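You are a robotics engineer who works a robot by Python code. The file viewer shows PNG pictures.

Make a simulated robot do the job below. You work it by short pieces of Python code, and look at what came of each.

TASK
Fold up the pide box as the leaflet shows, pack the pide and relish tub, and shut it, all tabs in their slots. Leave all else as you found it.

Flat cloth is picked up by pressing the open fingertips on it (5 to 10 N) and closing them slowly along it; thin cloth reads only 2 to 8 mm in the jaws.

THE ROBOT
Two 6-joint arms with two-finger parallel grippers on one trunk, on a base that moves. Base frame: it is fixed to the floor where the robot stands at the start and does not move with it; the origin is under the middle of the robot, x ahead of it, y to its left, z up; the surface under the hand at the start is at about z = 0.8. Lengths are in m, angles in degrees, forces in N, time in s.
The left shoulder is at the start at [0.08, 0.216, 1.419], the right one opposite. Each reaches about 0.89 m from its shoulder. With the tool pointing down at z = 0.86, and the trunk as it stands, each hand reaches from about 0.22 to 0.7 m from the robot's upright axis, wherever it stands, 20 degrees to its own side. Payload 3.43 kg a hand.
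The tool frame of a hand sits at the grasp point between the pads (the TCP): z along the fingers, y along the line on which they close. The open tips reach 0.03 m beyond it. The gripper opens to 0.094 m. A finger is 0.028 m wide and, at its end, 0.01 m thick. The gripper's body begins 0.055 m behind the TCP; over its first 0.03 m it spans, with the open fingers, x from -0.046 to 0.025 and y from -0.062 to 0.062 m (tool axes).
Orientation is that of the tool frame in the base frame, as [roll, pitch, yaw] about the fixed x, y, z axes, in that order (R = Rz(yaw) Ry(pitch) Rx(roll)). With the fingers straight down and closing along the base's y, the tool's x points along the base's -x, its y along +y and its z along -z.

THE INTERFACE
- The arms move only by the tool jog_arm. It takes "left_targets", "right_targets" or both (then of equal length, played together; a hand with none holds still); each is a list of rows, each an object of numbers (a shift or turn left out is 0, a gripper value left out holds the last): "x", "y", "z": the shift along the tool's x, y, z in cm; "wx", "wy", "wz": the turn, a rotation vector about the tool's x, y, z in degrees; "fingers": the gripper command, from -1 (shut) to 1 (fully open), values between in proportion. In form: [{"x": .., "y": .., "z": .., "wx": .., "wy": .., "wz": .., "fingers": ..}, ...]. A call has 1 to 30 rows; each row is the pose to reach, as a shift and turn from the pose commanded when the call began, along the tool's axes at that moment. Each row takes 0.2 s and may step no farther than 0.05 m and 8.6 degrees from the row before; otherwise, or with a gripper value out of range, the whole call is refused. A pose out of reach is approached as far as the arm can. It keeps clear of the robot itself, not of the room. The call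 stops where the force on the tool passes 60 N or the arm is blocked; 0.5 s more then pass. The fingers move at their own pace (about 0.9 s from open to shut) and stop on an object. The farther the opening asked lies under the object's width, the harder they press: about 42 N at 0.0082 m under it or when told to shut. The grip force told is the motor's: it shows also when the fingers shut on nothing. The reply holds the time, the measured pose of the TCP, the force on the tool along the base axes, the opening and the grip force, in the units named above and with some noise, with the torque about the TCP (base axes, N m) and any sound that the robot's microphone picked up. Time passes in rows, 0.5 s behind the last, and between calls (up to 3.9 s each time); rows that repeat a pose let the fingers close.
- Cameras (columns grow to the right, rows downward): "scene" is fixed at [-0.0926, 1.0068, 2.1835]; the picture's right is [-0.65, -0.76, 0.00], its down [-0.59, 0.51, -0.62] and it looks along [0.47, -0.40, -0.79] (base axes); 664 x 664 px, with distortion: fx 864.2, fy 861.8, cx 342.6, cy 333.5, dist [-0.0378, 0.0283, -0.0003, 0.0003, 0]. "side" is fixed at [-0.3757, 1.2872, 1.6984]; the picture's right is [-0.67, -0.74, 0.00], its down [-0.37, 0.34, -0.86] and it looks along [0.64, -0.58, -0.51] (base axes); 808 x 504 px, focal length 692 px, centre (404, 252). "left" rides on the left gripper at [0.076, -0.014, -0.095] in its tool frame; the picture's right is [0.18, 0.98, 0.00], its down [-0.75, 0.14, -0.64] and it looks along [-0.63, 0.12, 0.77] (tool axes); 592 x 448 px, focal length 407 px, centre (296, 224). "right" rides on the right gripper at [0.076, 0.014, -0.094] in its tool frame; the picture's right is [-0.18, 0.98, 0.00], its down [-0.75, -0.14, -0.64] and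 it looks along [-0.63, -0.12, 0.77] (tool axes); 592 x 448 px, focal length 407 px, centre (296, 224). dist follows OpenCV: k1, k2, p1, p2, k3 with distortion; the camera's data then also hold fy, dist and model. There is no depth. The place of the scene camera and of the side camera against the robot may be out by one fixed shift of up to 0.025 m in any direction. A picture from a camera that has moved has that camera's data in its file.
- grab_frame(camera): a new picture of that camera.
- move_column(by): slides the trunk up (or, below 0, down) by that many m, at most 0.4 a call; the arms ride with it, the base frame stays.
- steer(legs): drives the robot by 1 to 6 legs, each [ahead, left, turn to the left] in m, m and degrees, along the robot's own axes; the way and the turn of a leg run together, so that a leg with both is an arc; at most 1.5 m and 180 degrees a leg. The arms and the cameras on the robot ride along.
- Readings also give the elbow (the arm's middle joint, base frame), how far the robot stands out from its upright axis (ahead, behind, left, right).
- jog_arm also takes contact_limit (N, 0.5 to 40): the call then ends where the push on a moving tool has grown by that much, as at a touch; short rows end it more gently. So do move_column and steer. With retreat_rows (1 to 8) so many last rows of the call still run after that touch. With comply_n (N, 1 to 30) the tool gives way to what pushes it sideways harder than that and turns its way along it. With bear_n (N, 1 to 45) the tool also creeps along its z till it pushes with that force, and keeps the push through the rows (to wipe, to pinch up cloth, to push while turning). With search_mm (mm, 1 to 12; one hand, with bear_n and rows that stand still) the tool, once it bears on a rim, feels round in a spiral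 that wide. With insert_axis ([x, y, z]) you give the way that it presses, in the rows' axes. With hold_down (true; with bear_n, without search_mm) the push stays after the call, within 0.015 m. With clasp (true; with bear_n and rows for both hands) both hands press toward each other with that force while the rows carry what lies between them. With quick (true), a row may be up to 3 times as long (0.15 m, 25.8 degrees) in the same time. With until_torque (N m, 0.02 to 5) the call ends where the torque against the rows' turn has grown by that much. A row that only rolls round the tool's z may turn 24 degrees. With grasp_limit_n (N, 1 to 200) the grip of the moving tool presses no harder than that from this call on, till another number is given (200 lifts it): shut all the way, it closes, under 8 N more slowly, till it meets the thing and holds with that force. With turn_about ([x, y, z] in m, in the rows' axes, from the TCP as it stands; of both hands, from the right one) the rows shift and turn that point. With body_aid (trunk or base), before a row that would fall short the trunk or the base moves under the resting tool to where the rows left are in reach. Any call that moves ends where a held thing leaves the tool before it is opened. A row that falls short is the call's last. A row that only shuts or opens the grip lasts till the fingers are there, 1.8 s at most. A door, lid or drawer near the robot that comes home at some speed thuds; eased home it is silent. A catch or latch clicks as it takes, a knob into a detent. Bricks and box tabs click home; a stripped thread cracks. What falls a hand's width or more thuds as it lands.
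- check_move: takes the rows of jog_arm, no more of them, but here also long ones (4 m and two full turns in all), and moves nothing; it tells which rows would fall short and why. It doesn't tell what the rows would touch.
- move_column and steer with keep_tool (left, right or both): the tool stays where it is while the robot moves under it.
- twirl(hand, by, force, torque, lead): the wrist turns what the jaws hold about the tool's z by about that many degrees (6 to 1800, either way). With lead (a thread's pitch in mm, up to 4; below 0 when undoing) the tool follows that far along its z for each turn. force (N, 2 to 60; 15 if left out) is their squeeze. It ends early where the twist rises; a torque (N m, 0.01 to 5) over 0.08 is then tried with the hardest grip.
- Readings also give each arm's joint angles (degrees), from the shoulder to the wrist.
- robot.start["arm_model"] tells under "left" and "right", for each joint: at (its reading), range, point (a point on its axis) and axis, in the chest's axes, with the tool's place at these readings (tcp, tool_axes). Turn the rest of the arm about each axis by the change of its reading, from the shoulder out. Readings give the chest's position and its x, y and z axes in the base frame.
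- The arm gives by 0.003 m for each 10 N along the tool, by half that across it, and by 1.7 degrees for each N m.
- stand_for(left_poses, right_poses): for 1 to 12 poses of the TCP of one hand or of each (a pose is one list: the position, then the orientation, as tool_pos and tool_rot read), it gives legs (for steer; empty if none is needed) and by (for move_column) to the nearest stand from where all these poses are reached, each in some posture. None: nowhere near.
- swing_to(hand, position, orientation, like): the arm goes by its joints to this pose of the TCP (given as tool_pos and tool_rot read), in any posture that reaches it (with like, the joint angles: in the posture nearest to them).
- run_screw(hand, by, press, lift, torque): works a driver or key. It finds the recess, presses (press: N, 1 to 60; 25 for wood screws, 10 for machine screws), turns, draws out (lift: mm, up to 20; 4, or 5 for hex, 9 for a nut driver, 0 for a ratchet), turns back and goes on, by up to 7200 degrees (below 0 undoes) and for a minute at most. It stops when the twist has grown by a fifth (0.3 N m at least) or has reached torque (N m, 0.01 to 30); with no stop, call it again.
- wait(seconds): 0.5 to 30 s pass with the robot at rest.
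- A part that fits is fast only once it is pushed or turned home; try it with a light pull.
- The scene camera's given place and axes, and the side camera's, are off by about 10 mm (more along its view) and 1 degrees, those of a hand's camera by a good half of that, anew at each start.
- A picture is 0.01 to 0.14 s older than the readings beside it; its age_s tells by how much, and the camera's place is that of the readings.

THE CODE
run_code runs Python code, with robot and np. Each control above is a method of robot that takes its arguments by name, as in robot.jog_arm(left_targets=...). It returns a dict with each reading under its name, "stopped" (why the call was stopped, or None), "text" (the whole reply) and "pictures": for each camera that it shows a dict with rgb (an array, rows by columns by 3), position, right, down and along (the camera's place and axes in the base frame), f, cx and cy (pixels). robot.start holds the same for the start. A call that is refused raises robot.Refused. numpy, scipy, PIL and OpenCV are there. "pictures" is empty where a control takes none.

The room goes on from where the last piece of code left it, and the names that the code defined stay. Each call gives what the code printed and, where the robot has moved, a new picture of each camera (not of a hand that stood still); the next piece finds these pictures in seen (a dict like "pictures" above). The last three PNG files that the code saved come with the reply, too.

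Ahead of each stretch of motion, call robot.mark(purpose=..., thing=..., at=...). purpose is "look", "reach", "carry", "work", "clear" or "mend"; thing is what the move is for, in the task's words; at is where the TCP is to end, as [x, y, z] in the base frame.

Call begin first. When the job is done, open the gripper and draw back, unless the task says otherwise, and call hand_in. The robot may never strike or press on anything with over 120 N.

Request:
begin()

```text
The code runs in /workdir/runs/start0.
time: 0.0
left_tool_pos: [0.3714, 0.4748, 0.9233]
left_tool_rot: [179.9, 0.0, -180.0]
left_wrist_force: [-0.3, 0.5, 0.0]
left_torque: [0.0, 0.01, -0.01]
left_opening: 0.094
left_finger_force: 0.1
left_joint angles: [41.7, 6.4, 0.0, 102.2, 0.0, -108.6, -41.7]
left_elbow: [0.1376, 0.2687, 1.0622]
right_tool_pos: [0.4527, 0.0871, 0.9233]
right_tool_rot: [-180.0, -0.1, 180.0]
right_wrist_force: [0.4, -0.2, 0.0]
right_torque: [0.01, -0.03, 0.0]
right_opening: 0.0941
right_finger_force: 0.0
right_joint angles: [-39.1, 20.6, 0.0, 82.7, 0.0, -103.3, 39.1]
right_elbow: [0.2079, -0.1113, 1.0887]
trunk travel left (down, up): [-0.75, 0.09]
robot x, y, heading: [-0.0038, -0.0032, 0.2]
stands out: [0.506, 0.332, 0.537, 0.314]
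chest position: [-0.0014, 0.0003, 1.4171]
chest axes: [[1.0, 0.0, -0.0002], [0.0, 1.0, -0.0001], [0.0002, 0.0001, 1.0]]
at 0 s; pictures: scene, right, left, side
```

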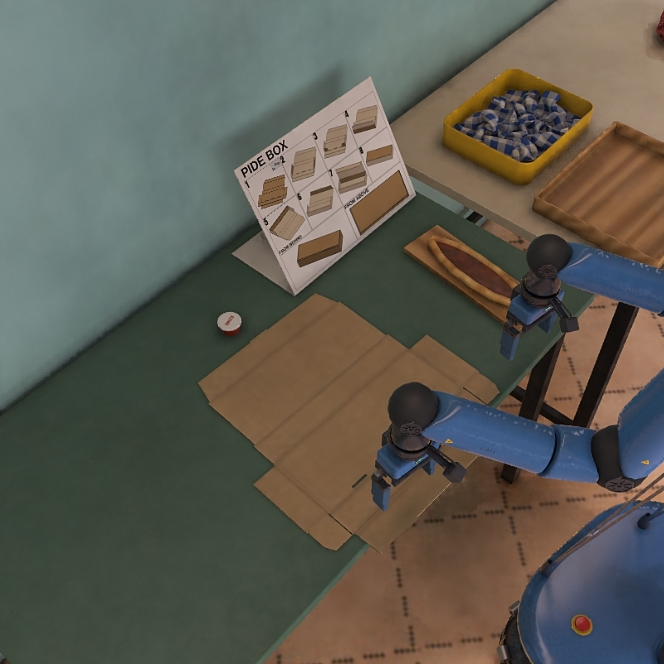

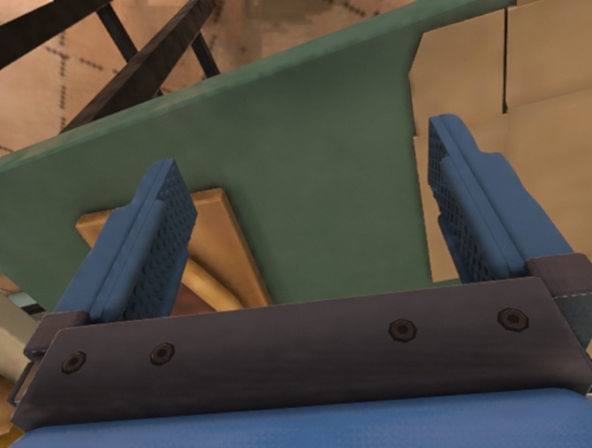

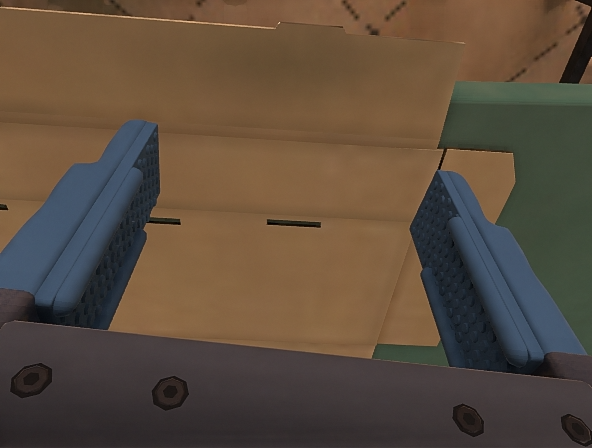

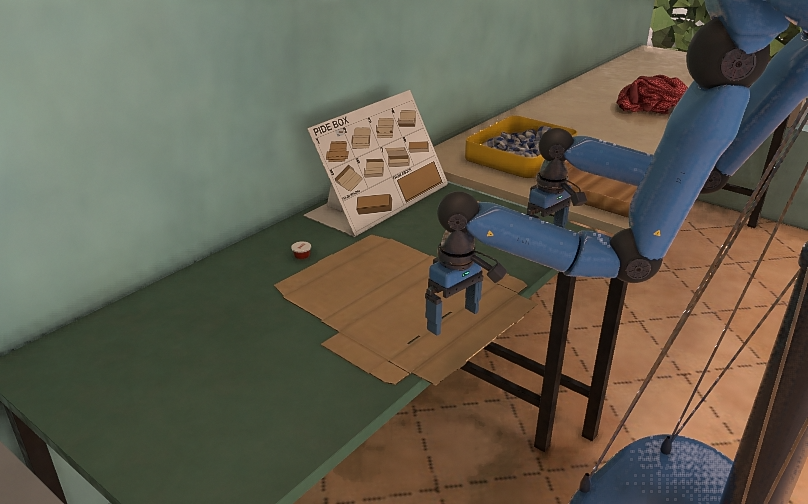

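```python
import numpy as np, cv2, os
from PIL import Image
print(robot.start.keys())
P=robot.start['pictures']
for k,v in P.items():
    print(k,{a:(b if a!='rgb' else b.shape) for a,b in v.items()})
def save(name,rgb): Image.fromarray(rgb).save(name)
def zoom(rgb,x0,y0,x1,y1,s=4,name=None):
    c=rgb[y0:y1,x0:x1]
    c=cv2.resize(c,None,fx=s,fy=s,interpolation=cv2.INTER_CUBIC)
    if name: save(name,c)
    return c
zoom(P['scene']['rgb'],220,60,430,310,5,'leaf_scene.png')
zoom(P['side']['rgb'],295,80,460,245,6,'leaf_side.png')
print(robot.start['arm_model'])
print(os.getcwd(), os.listdir('.'))
```

```text
dict_keys(['stopped', 'text', 'time', 'left_tool_pos', 'left_tool_rot', 'left_wrist_force', 'left_torque', 'left_opening', 'left_finger_force', 'left_joint angles', 'left_elbow', 'right_tool_pos', 'right_tool_rot', 'right_wrist_force', 'right_torque', 'right_opening', 'right_finger_force', 'right_joint angles', 'right_elbow', 'trunk travel left (down, up)', 'robot x, y, heading', 'stands out', 'chest position', 'chest axes', 'pictures', 'arm_model'])
scene {'position': array([-0.0926,  1.0068,  2.1835]), 'right': array([-0.6543, -0.7562,  0.    ]), 'down': array([-0.5941,  0.5141, -0.6187]), 'along': array([ 0.4679, -0.4048, -0.7856]), 'f': 864.2, 'cx': 342.6, 'cy': 333.5, 'fy': 861.8, 'dist': array([-0.0378,  0.0283, -0.0003,  0.0003,  0.    ]), 'model': 'radial', 'age_s': 0.022, 'rgb': (664, 664, 3)}
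right {'position': array([0.3766, 0.0997, 1.0176]), 'right': array([ 0.1859,  0.9826, -0.    ]), 'down': array([ 0.753 , -0.1424,  0.6424]), 'along': array([ 0.6312, -0.1194, -0.7664]), 'f': 407.0, 'cx': 296.0, 'cy': 224.0, 'age_s': 0.04, 'rgb': (448, 592, 3)}
left {'position': array([0.2937, 0.461 , 1.0177]), 'right': array([-1.831e-01,  9.831e-01,  7.000e-04]), 'down': array([0.7545, 0.14  , 0.6413]), 'along': array([ 0.6303,  0.118 , -0.7673]), 'f': 407.0, 'cx': 296.0, 'cy': 224.0, 'age_s': 0.05, 'rgb': (448, 592, 3)}
side {'position': array([-0.3757,  1.2872,  1.6984]), 'right': array([-0.6744, -0.7384,  0.    ]), 'down': array([-0.3733,  0.3409, -0.8628]), 'along': array([ 0.6371, -0.5819, -0.5055]), 'f': 692.4, 'cx': 404.0, 'cy': 252.0, 'age_s': 0.028, 'rgb': (504, 808, 3)}
{'left': {'at': [41.75, 6.43, 0.0, 102.22, 0.0, -108.65, -41.75], 'range': [[-107.0, 107.0], [-66.0, 124.0], [0.0, 0.0], [2.0, 147.0], [-164.0, 164.0], [-115.0, 115.0], [-172.0, 172.0]], 'point': [[0.0797, 0.2155, 0.1021], [0.0797, 0.2155, 0.0002], [0.0888, 0.2236, -0.1078], [0.1375, 0.267, -0.3558], [0.2182, 0.339, -0.3583], [0.3708, 0.4752, -0.2892], [0.3708, 0.4752, -0.3592]], 'axis': [[-0.0002, -0.0001, 1.0], [0.6658, -0.7461, 0.0], [0.0, 0.0, 0.0], [0.6658, -0.7461, 0.0], [-0.7069, -0.6308, -0.32], [0.6658, -0.7461, 0.0], [-0.0002, -0.0002, 1.0]], 'slides': [False, False, False, False, False, False, False], 'tcp': [0.3709, 0.4753, -0.4942], 'tool_axes': [[-1.0, 0.0, -0.0002], [0.0, 1.0, 0.0002], [0.0002, 0.0002, -1.0]]}, 'right': {'at': [-39.12, 20.57, 0.0, 82.69, 0.0, -103.26, 39.12], 'range': [[-107.0, 107.0], [-66.0, 124.0], [0.0, 0.0], [2.0, 147.0], [-164.0, 164.0], [-115.0, 115.0], [-172.0, 172.0]], 'point': [[0.0797, -0.2158, 0.1021], [0.0797, -0.2158, 0.0002], [0.1094, -0.1917, -0.1016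], [0.2055, -0.1135, -0.3261], [0.2888, -0.0458, -0.3388], [0.4518, 0.0869, -0.2892], [0.4518, 0.0869, -0.3592]], 'axis': [[0.0002, 0.0001, -1.0], [0.631, -0.7758, 0.0], [0.0, 0.0, 0.0], [0.631, -0.7758, 0.0], [0.7551, 0.6142, 0.2295], [0.631, -0.7758, 0.0001], [0.0002, 0.0001, -1.0]], 'slides': [False, False, False, False, False, False, False], 'tcp': [0.4519, 0.0869, -0.4942], 'tool_axes': [[-1.0, 0.0, -0.0002], [0.0, 1.0, 0.0001], [0.0002, 0.0001, -1.0]]}}
/workdir/runs/start0 ['now.json', '.link', 'leaf_side.png', '.new', 'leaf_scene.png', '.mark', '.shown', 'printed.txt', 'pics']
at 0 s; pictures: leaf_scene.png, leaf_side.png
```

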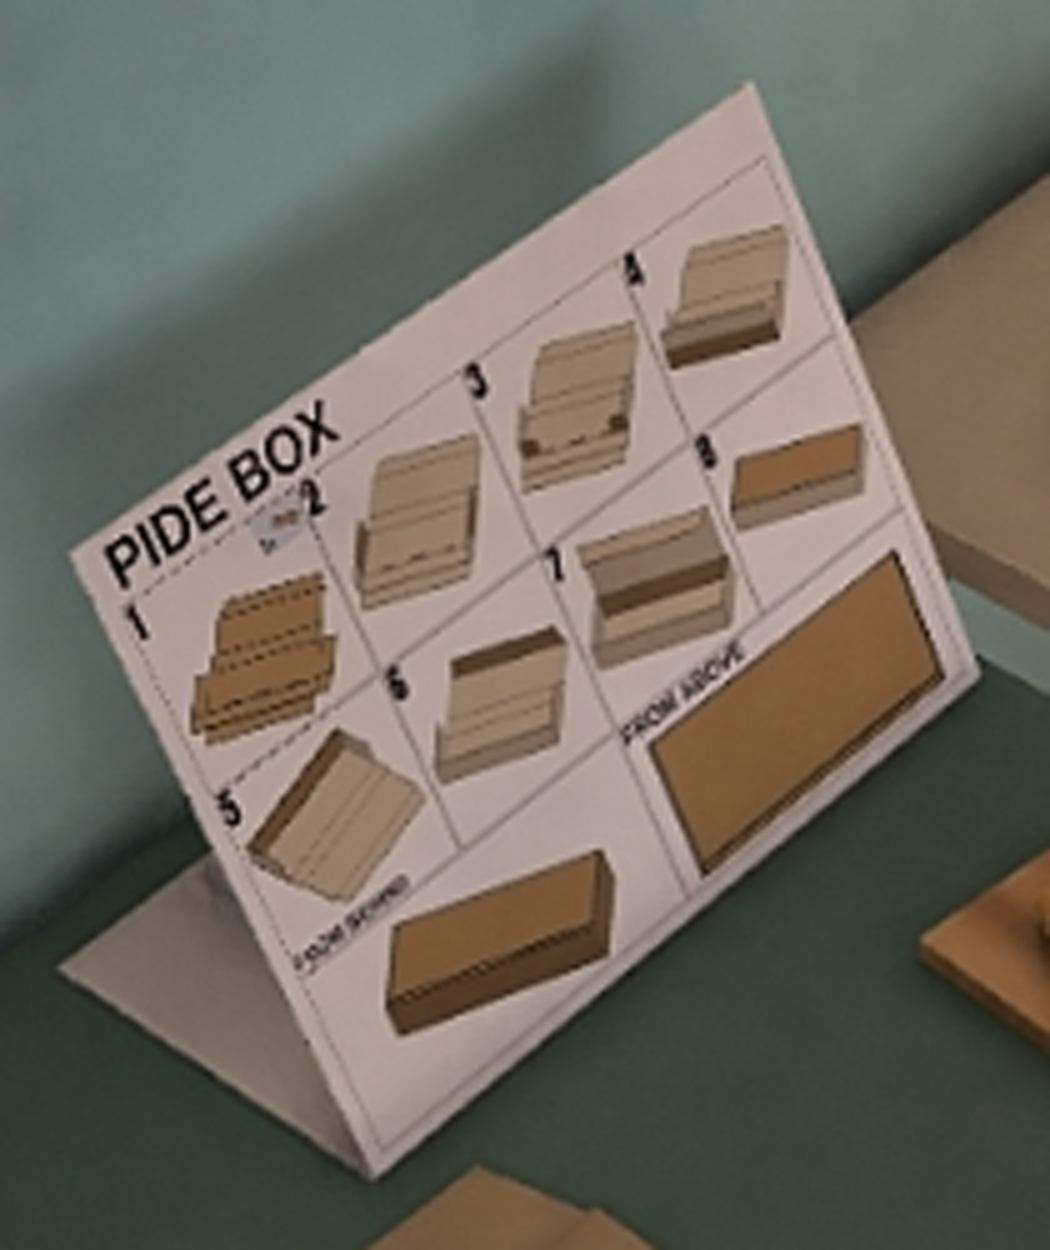

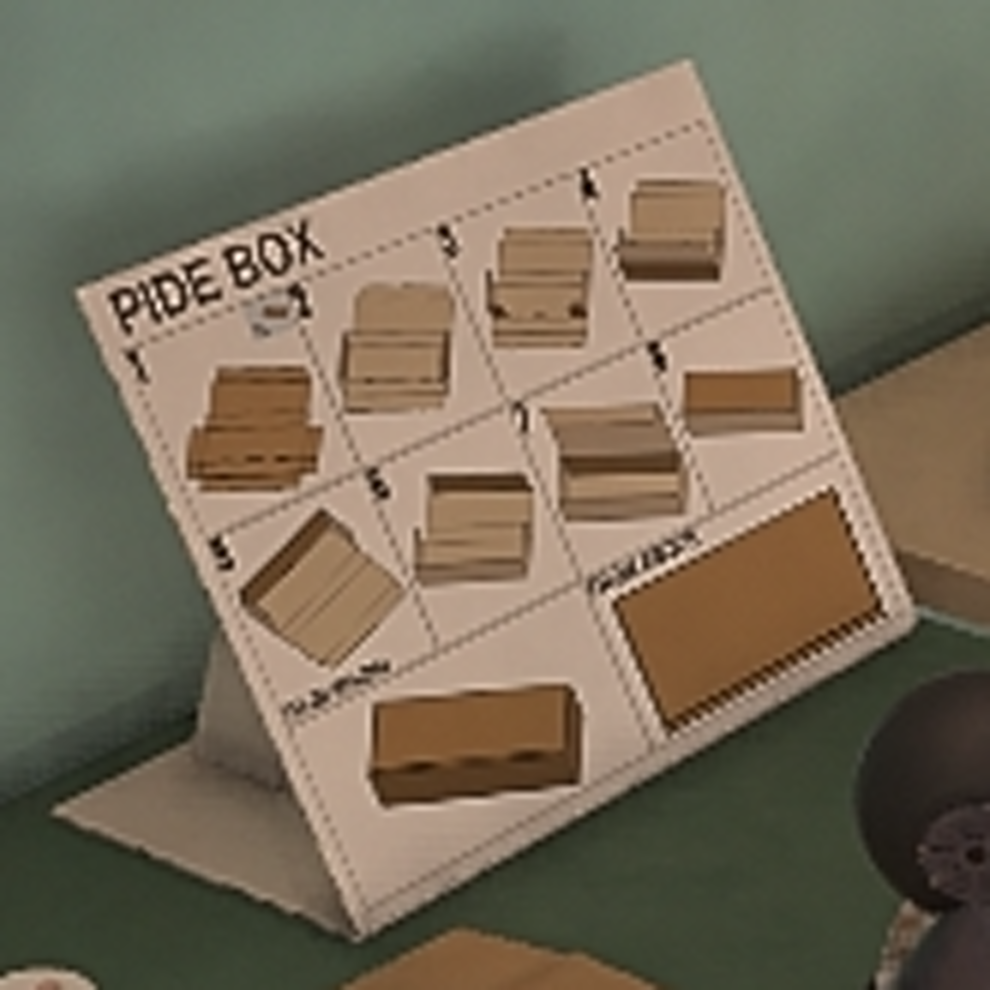

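```python
def grab(cam):
    r=robot.grab_frame(camera=cam)
    return r['pictures'][cam]
def avg(cam,n=8):
    fs=[grab(cam) for _ in range(n)]
    p=dict(fs[-1]); p['rgb']=np.clip(np.mean([f['rgb'].astype(float) for f in fs],0),0,255).astype(np.uint8); return p
S0=avg('scene',10); D0=avg('side',10); L0=avg('left',4); R0=avg('right',4)
def proj(c,X):
    X=np.atleast_2d(np.array(X,float))-c['position']
    x=X@c['right']/(X@c['along']); y=X@c['down']/(X@c['along'])
    if 'dist' in c:
        k1,k2,p1,p2,k3=c['dist']; r2=x*x+y*y; g=1+k1*r2+k2*r2**2+k3*r2**3
        x,y=x*g+2*p1*x*y+p2*(r2+2*x*x), y*g+p1*(r2+2*y*y)+2*p2*x*y
    return np.stack([c['f']*x+c['cx'], c.get('fy',c['f'])*y+c['cy']],-1)
def ray(c,u,v):
    x=(u-c['cx'])/c['f']; y=(v-c['cy'])/c.get('fy',c['f'])
    if 'dist' in c:
        K=np.array([[c['f'],0,c['cx']],[0,c['fy'],c['cy']],[0,0,1]])
        x,y=cv2.undistortPoints(np.array([[[u,v]]],float),K,np.array(c['dist'],float))[0,0]
    d=c['along']+x*c['right']+y*c['down']; return d/np.linalg.norm(d)
def onz(c,u,v,z):
    d=ray(c,u,v); return c['position']+d*(z-c['position'][2])/d[2]
def tri(obs):
    A=np.zeros((3,3)); b=np.zeros(3)
    for c,u,v in obs:
        d=ray(c,u,v); M=np.eye(3)-np.outer(d,d); A+=M; b+=M@c['position']
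    X=np.linalg.solve(A,b)
    return X,[np.round(proj(c,X)[0]-[u,v],1) for c,u,v in obs]
def ortho(c,z,x0,x1,y0,y1,res=0.001,grid=0.05):
    # up = +x, left = +y
    xs=np.arange(x1,x0,-res); ys=np.arange(y1,y0,-res)
    XX,YY=np.meshgrid(xs,ys,indexing='ij')
    uv=proj(c,np.stack([XX.ravel(),YY.ravel(),np.full(XX.size,z)],-1)).reshape(XX.shape+(2,)).astype(np.float32)
    im=cv2.remap(c['rgb'],uv[...,0],uv[...,1],cv2.INTER_CUBIC)
    if grid:
        for x in np.arange(np.ceil(x0/grid)*grid,x1,grid):
            r=int(round((x1-x)/res)); cv2.line(im,(0,r),(12,r),(255,255,0),1); cv2.putText(im,'%.2f'%x,(14,r+4),0,0.4,(255,255,0),1)
            for y in np.arange(np.ceil(y0/grid)*grid,y1,grid):
                cv2.circle(im,(int(round((y1-y)/res)),r),1,(0,255,255),-1)
        for y in np.arange(np.ceil(y0/grid)*grid,y1,grid):
            q=int(round((y1-y)/res)); cv2.line(im,(q,0),(q,12),(255,255,0),1); cv2.putText(im,'%.2f'%y,(q-14,24),0,0.4,(255,255,0),1)
    return im
def rect(rgb,pts,W,H):
    M=cv2.getPerspectiveTransform(np.float32(pts),np.float32([[0,0],[W,0],[W,H],[0,H]]))
    return cv2.warpPerspective(rgb,M,(W,H),flags=cv2.INTER_LANCZOS4)
a=rect(S0['rgb'],[(233.6,170),(370,76),(416,195),(294.5,295.5)],1400,1100)
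b=rect(D0['rgb'],[(307.5,128),(410,89.5),(447.5,185),(354.5,236.5)],1400,1100)
save('la.png',a); save('lb.png',b)
save('o.png',ortho(S0,0.80,0.15,1.1,-0.25,0.8,0.001))
```

```text
at 0 s; pictures: la.png, lb.png, o.png
```

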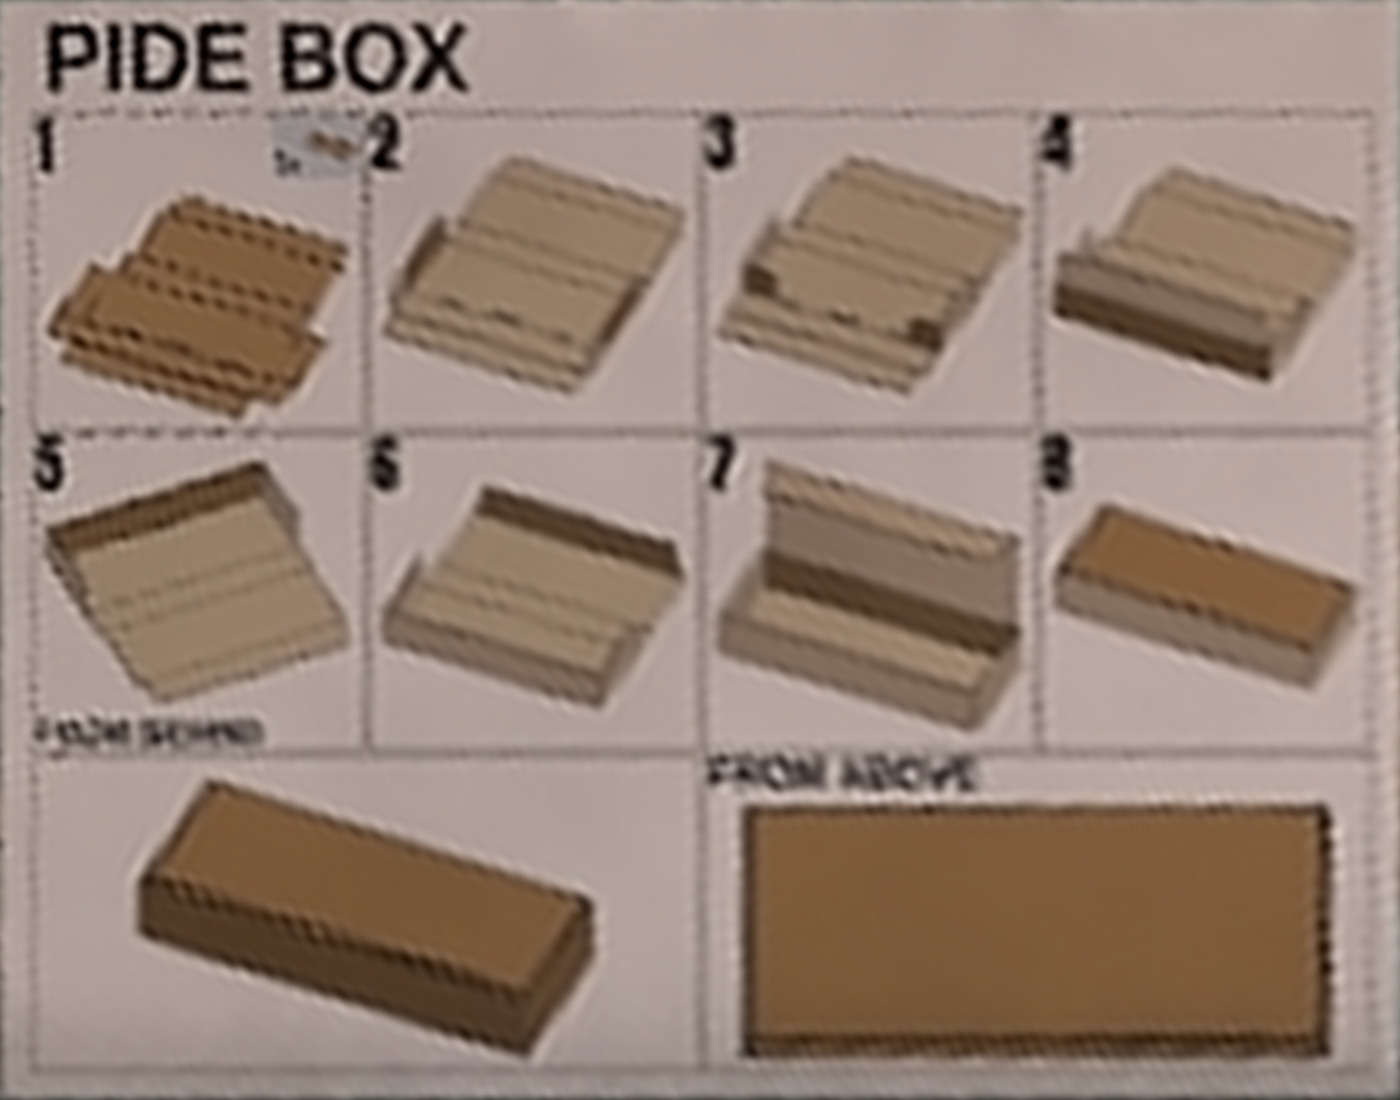

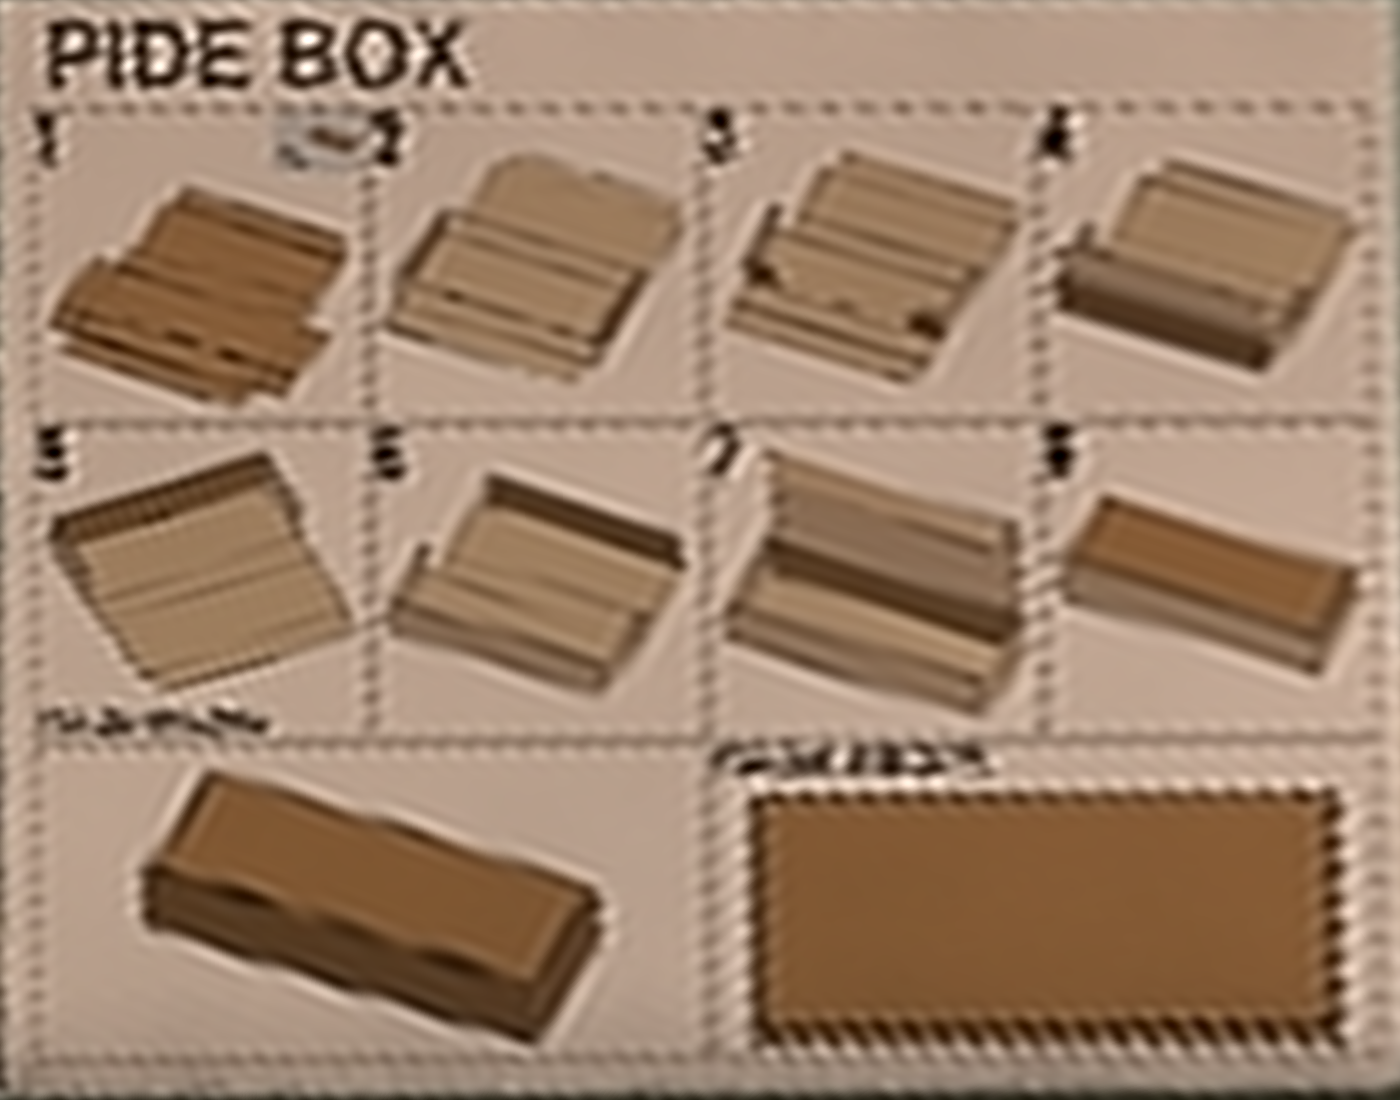

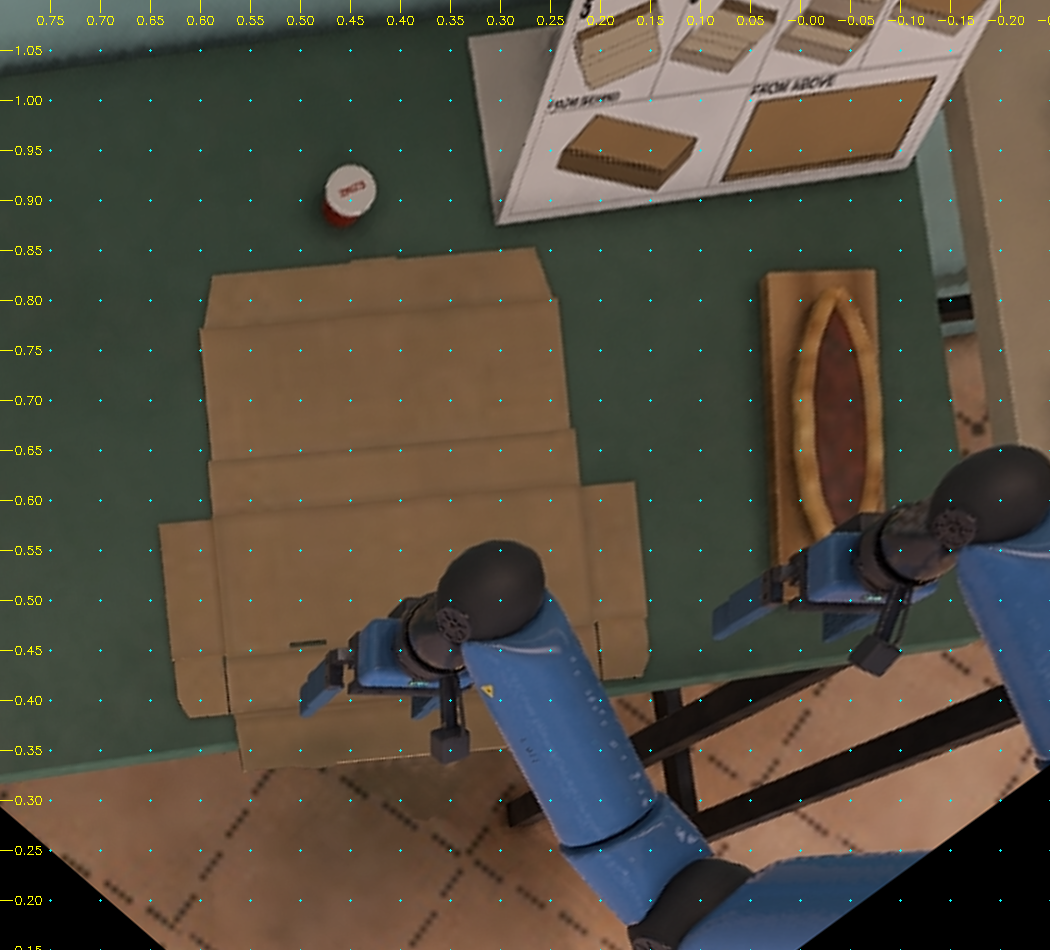

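```python
zoom(S0['rgb'],180,270,520,570,4,'z1.png')
zoom(D0['rgb'],260,220,550,400,5,'z2.png')
save('z3.png',np.hstack([cv2.resize(L0['rgb'],None,fx=1.6,fy=1.6,interpolation=cv2.INTER_CUBIC),cv2.resize(R0['rgb'],None,fx=1.6,fy=1.6,interpolation=cv2.INTER_CUBIC)]))
print(open('now.json').read()[:600]); print(os.listdir('pics'))
```

```text
{"scene": "pics/001_scene", "right": "pics/001_right", "left": "pics/001_left", "side": "pics/001_side"}
['001_scene.png', '001_right.png', '012_side.png', '028_right.json', '025_left.png', '019_side.png', '014_side.png', '024_left.png', '009_scene.png', '000_scene.png', '010_scene.png', '000_left.json', '011_scene.png', '006_scene.png', '001_right.json', '000_left.png', '009_scene.json', '002_scene.png', '018_side.png', '007_scene.png', '015_side.png', '011_scene.json', '017_side.png', '015_side.json', '029_right.json', '000_scene.json', '020_side.png', '020_side.json', '029_right.png', '013_side.json', '001_side.png', '001_side.json', '005_scene.png', '028_right.png', '016_side.json', '005_scene.json', '003_scene.json', '026_right.json', '003_scene.png', '000_right.png', '023_left.json', '025_left.json', '021_side.json', '023_left.png', '021_side.png', '001_left.png', '006_scene.json', '016_side.png', '001_left.json', '024_left.json', '022_left.json', '018_side.json', '026_right.png', '007_scene.json', '008_scene.png', '017_side.json', '014_side.json', '012_side.json', '004_scene.json', '010_scene.json', '002_scene.json', '000_side.json', '004_scene.png', '019_side.json', '027_right.json', '022_left.png', '008_scene.json', '027_right.png', '013_side.png', '001_scene.json', '000_right.json', '000_side.png']
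at 0 s; pictures: z1.png, z2.png, z3.png
```

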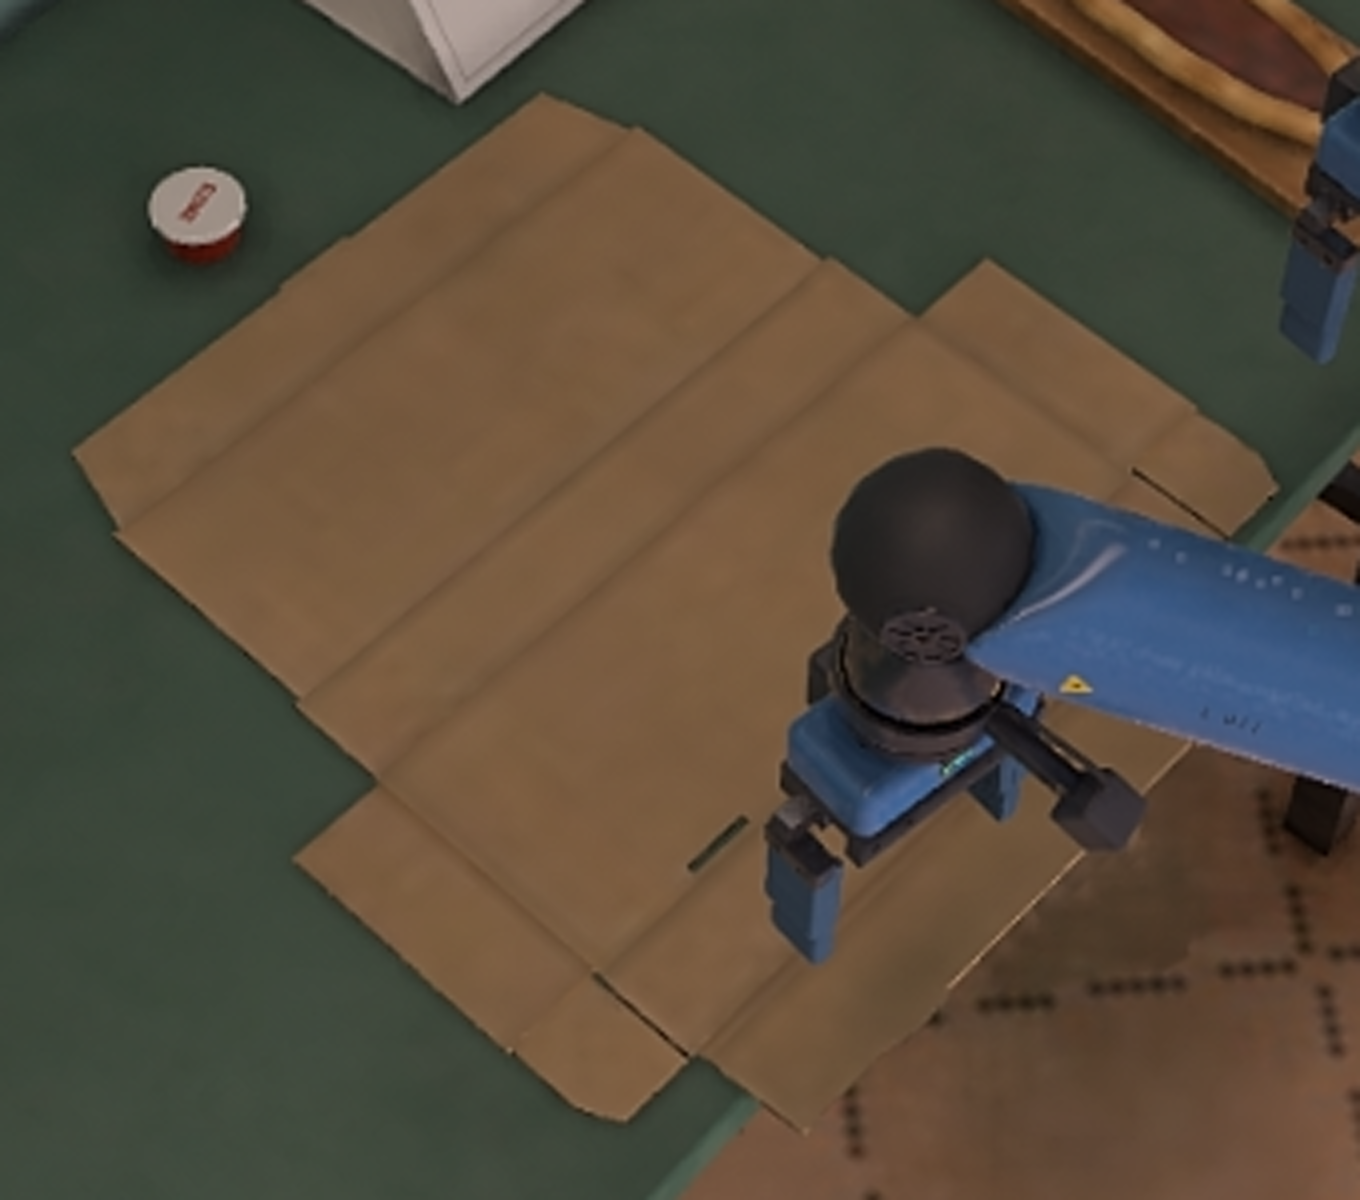

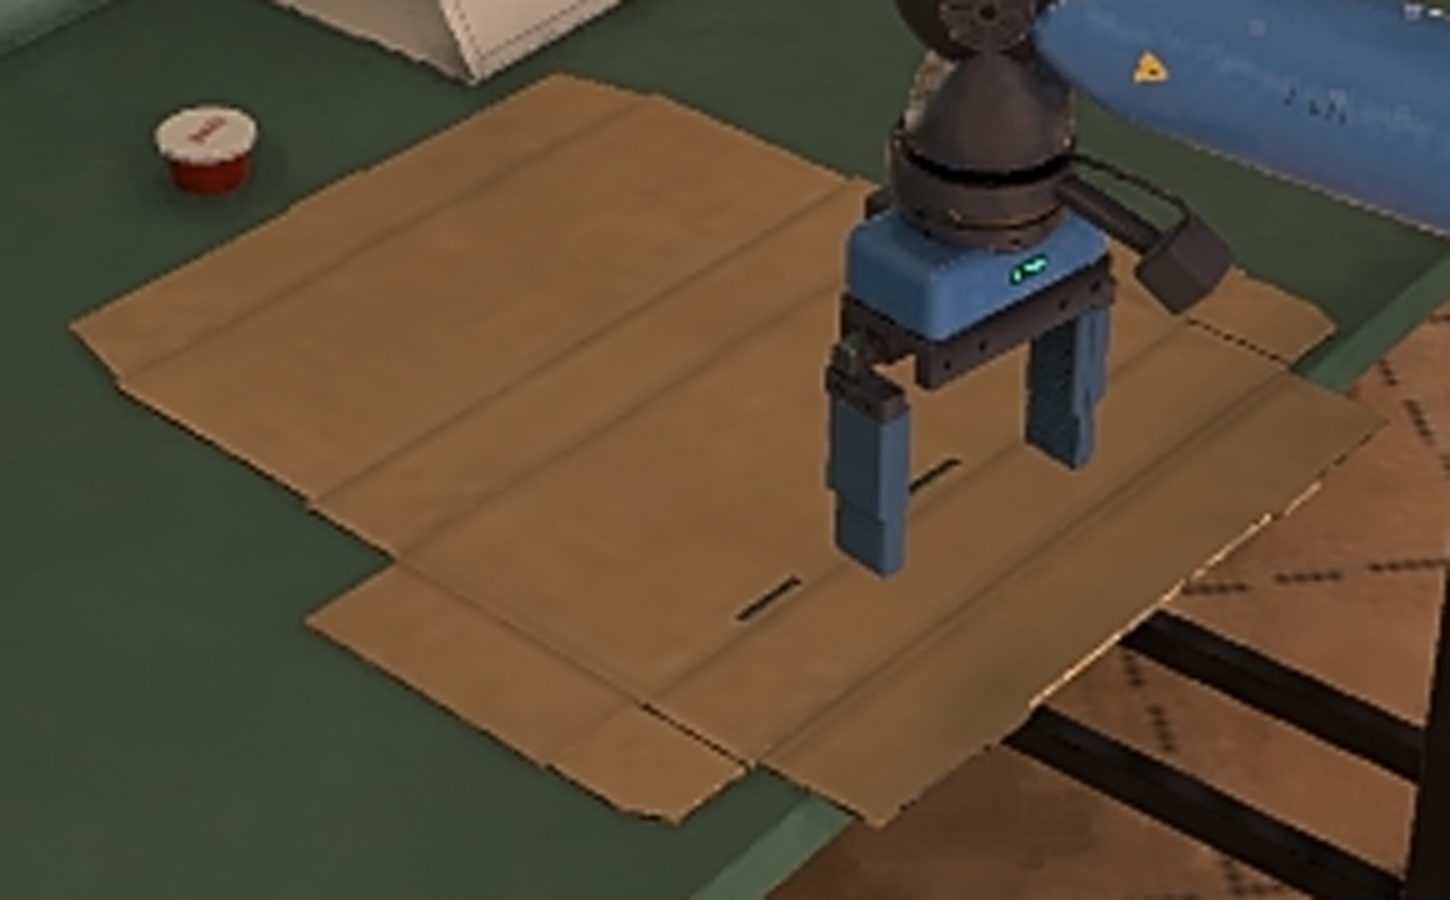

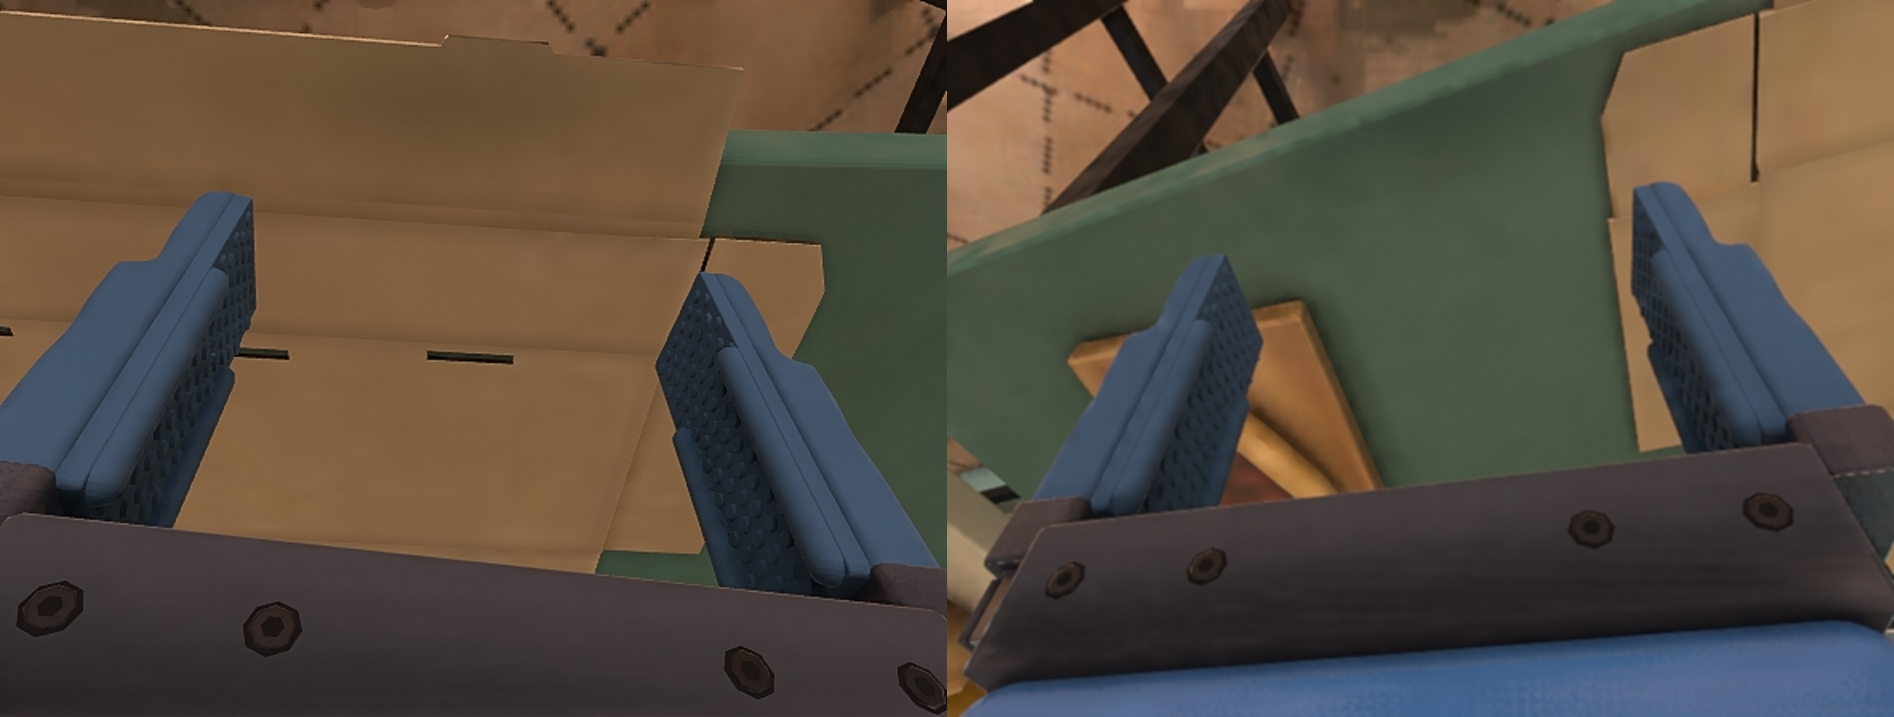

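```python
def stretch(im):
    im=im.astype(float); lo,hi=np.percentile(im,[2,99.5]); return np.clip((im-lo)/(hi-lo)*255,0,255).astype(np.uint8)
save('o1.png',ortho(L0,0.80,0.28,0.66,0.25,0.70,0.0004,0.02))
save('o2.png',ortho(R0,0.80,0.33,0.70,-0.12,0.35,0.0004,0.02))
save('o3.png',ortho(D0,0.80,0.28,0.95,0.10,0.70,0.0006,0.05))
```

```text
at 0 s; pictures: o1.png, o2.png, o3.png
```

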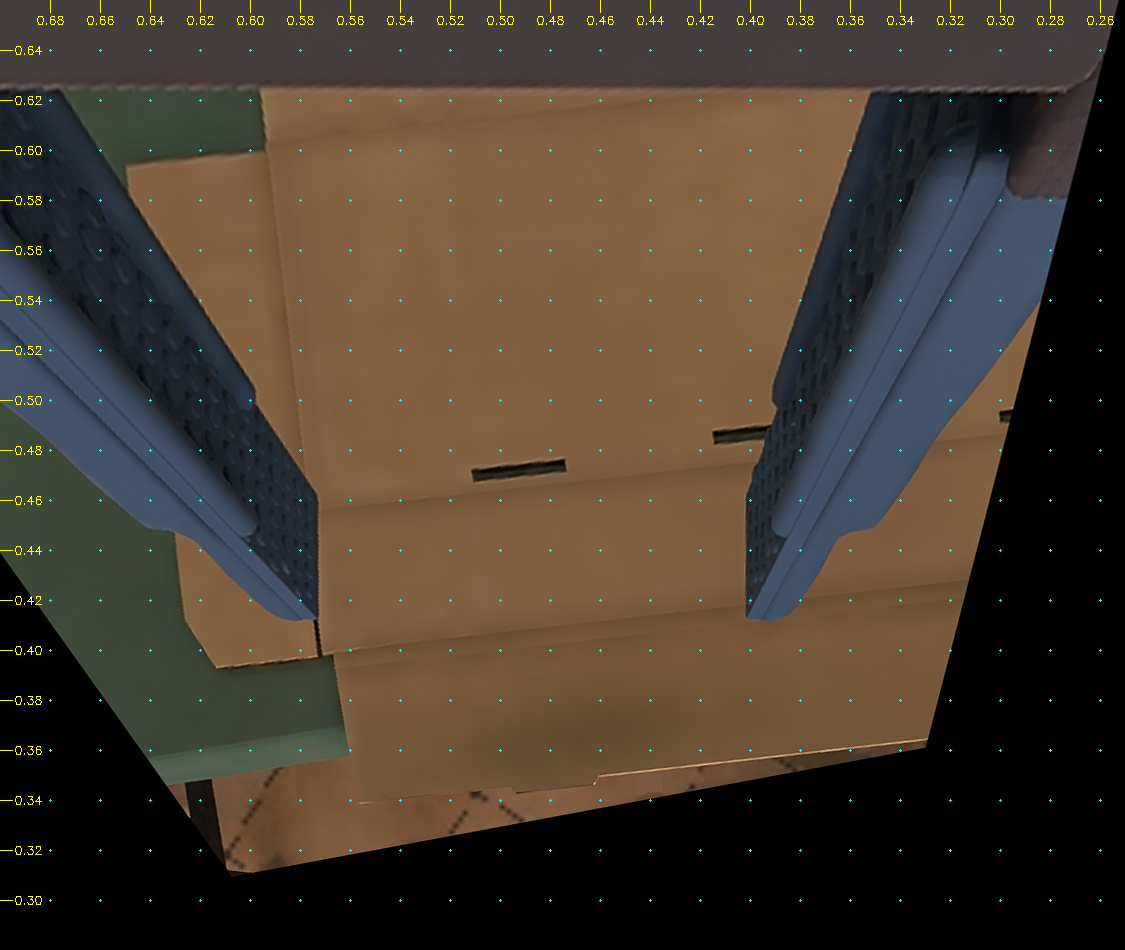

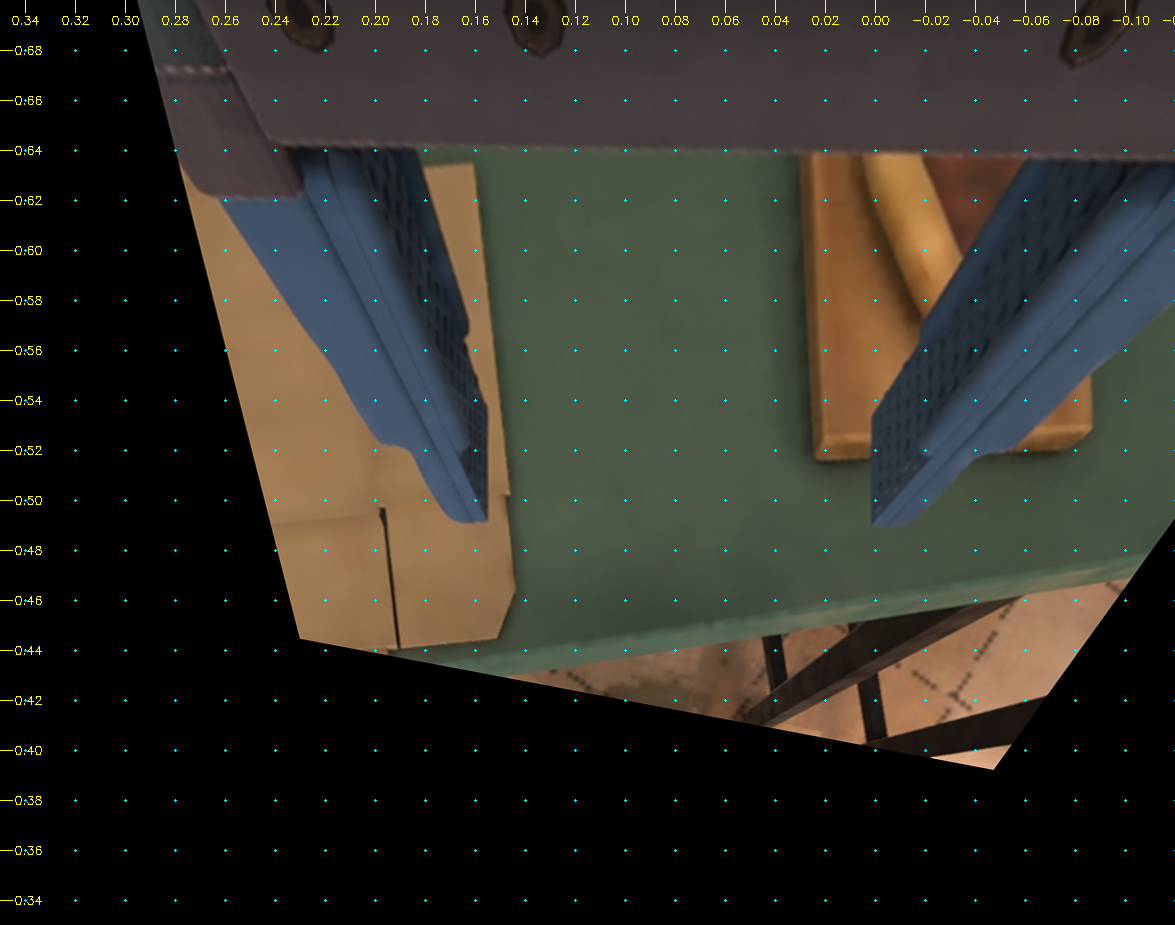

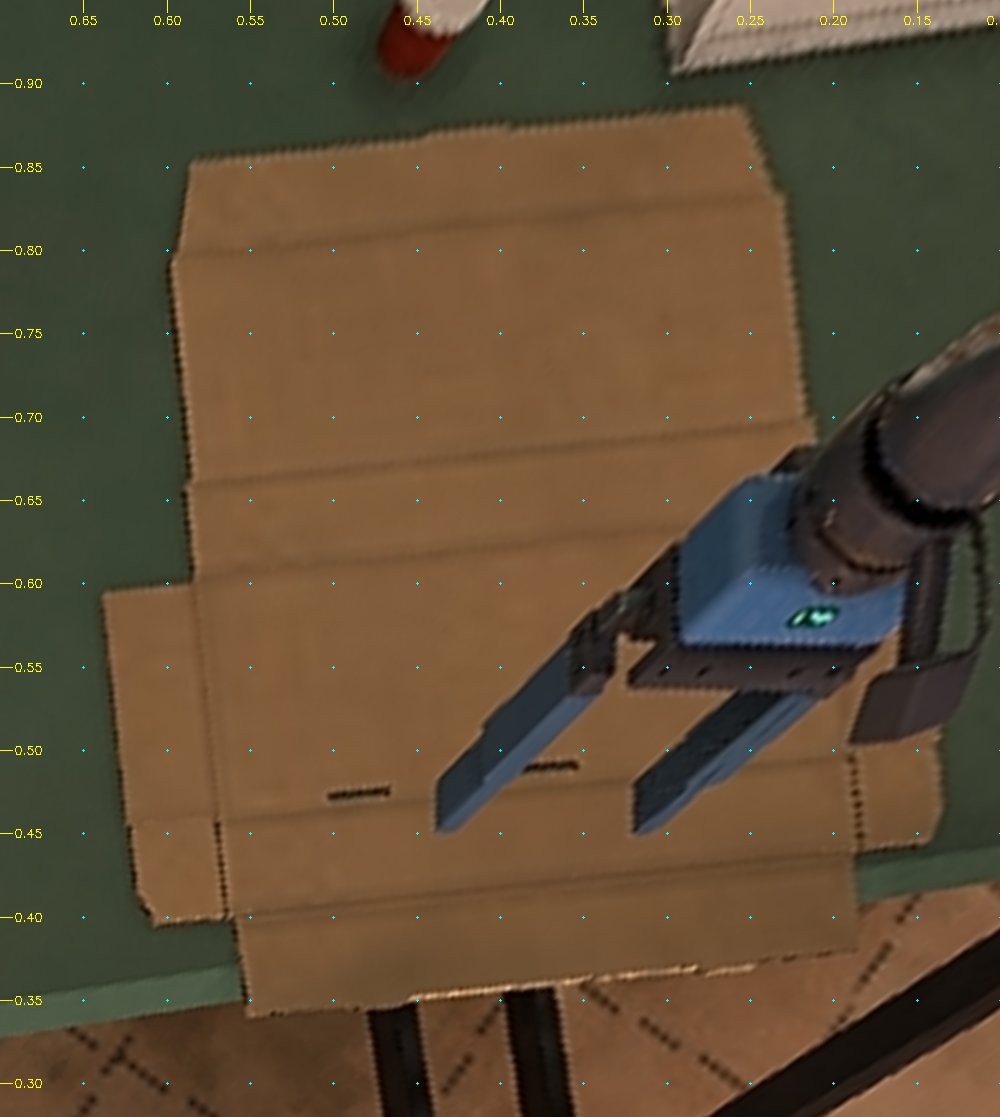

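```python
r=robot.grab_frame(camera='left'); print(r.keys()); print(r['text'])
def crops(c,pts,h=14,s=10,cols=6,mark=True):
    out=[]
    for n,(u,v) in pts.items():
        M=np.float32([[s,0,h*s-u*s],[0,s,h*s-v*s]])
        im=cv2.warpAffine(c['rgb'],M,(2*h*s,2*h*s),flags=cv2.INTER_CUBIC)
        im=np.clip(im.astype(float)*1.5,0,255).astype(np.uint8)
        if mark: cv2.drawMarker(im,(h*s,h*s),(0,255,255),cv2.MARKER_CROSS,14,1)
        cv2.putText(im,n,(4,16),0,0.55,(255,255,255),1); im[:,-1]=255; im[-1]=255
        out.append(im)
    while len(out)%cols: out.append(np.zeros_like(out[0]))
    return np.vstack([np.hstack(out[i:i+cols]) for i in range(0,len(out),cols)])
def uz(d,x0,y0,s): return {k:(x0+(a+.5)/s-.5,y0+(b+.5)/s-.5) for k,(a,b) in d.items()}
oS=uz(dict(FL=(73,453),FR=(543,93),LL=(115,537),LR=(640,128),BL=(296,707),BR=(831,257),CL=(378,783),CR=(917,317),SLb=(292,859),SRb=(987,258),SLf=(510,1052),SRf=(1197,407),EL1=(577,1105),EL2=(627,1121),EL3=(688,1057),ER1=(1257,452),ER2=(1277,489),IL=(806,1133),sL1=(690,869),sL2=(746,820),kL=(594,974),kR=(1133,470)),180,270,4)
oD=uz(dict(FL=(70,327),FR=(557,73),LL=(115,387),LR=(660,95),BL=(308,508),CL=(397,560),SLb=(305,622),SLf=(548,768),SRf=(1240,268),EL1=(622,810),EL2=(678,823),EL3=(748,768),ER1=(1310,298),ER2=(1335,328),IL=(878,827),IR=(1388,422),sL1=(738,618),sL2=(799,580),sM2=(959,461),kL=(641,704),kR=(1187,319)),260,220,5)
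oL=uz(dict(CL=(602,551),SLb=(702,553),EL1=(825,291),EL2=(821,244),EL3=(714,238),IL=(742,68),sL1=(513,359),sL2=(428,355),sM1=(289,354),sR1=(11,331),tL1=(549,43),tL2=(447,36)),0,0,1.6)
oR=uz(dict(SRb=(1639-947,452),SRf=(1609-947,219),ER1=(1601-947,119),ER2=(1623-947,52),ER3=(1756-947,14),kR=(1756-947,181)),0,0,1.6)
save('c1.png',crops(S0,oS,12,10)); save('c2.png',crops(D0,oD,12,10)); save('c3.png',np.vstack([crops(L0,oL,12,10),crops(R0,oR,12,10)]))
```

```text
dict_keys(['stopped', 'text', 'taken', 'pictures'])
taken
at 0 s; pictures: c1.png, c2.png, c3.png
```

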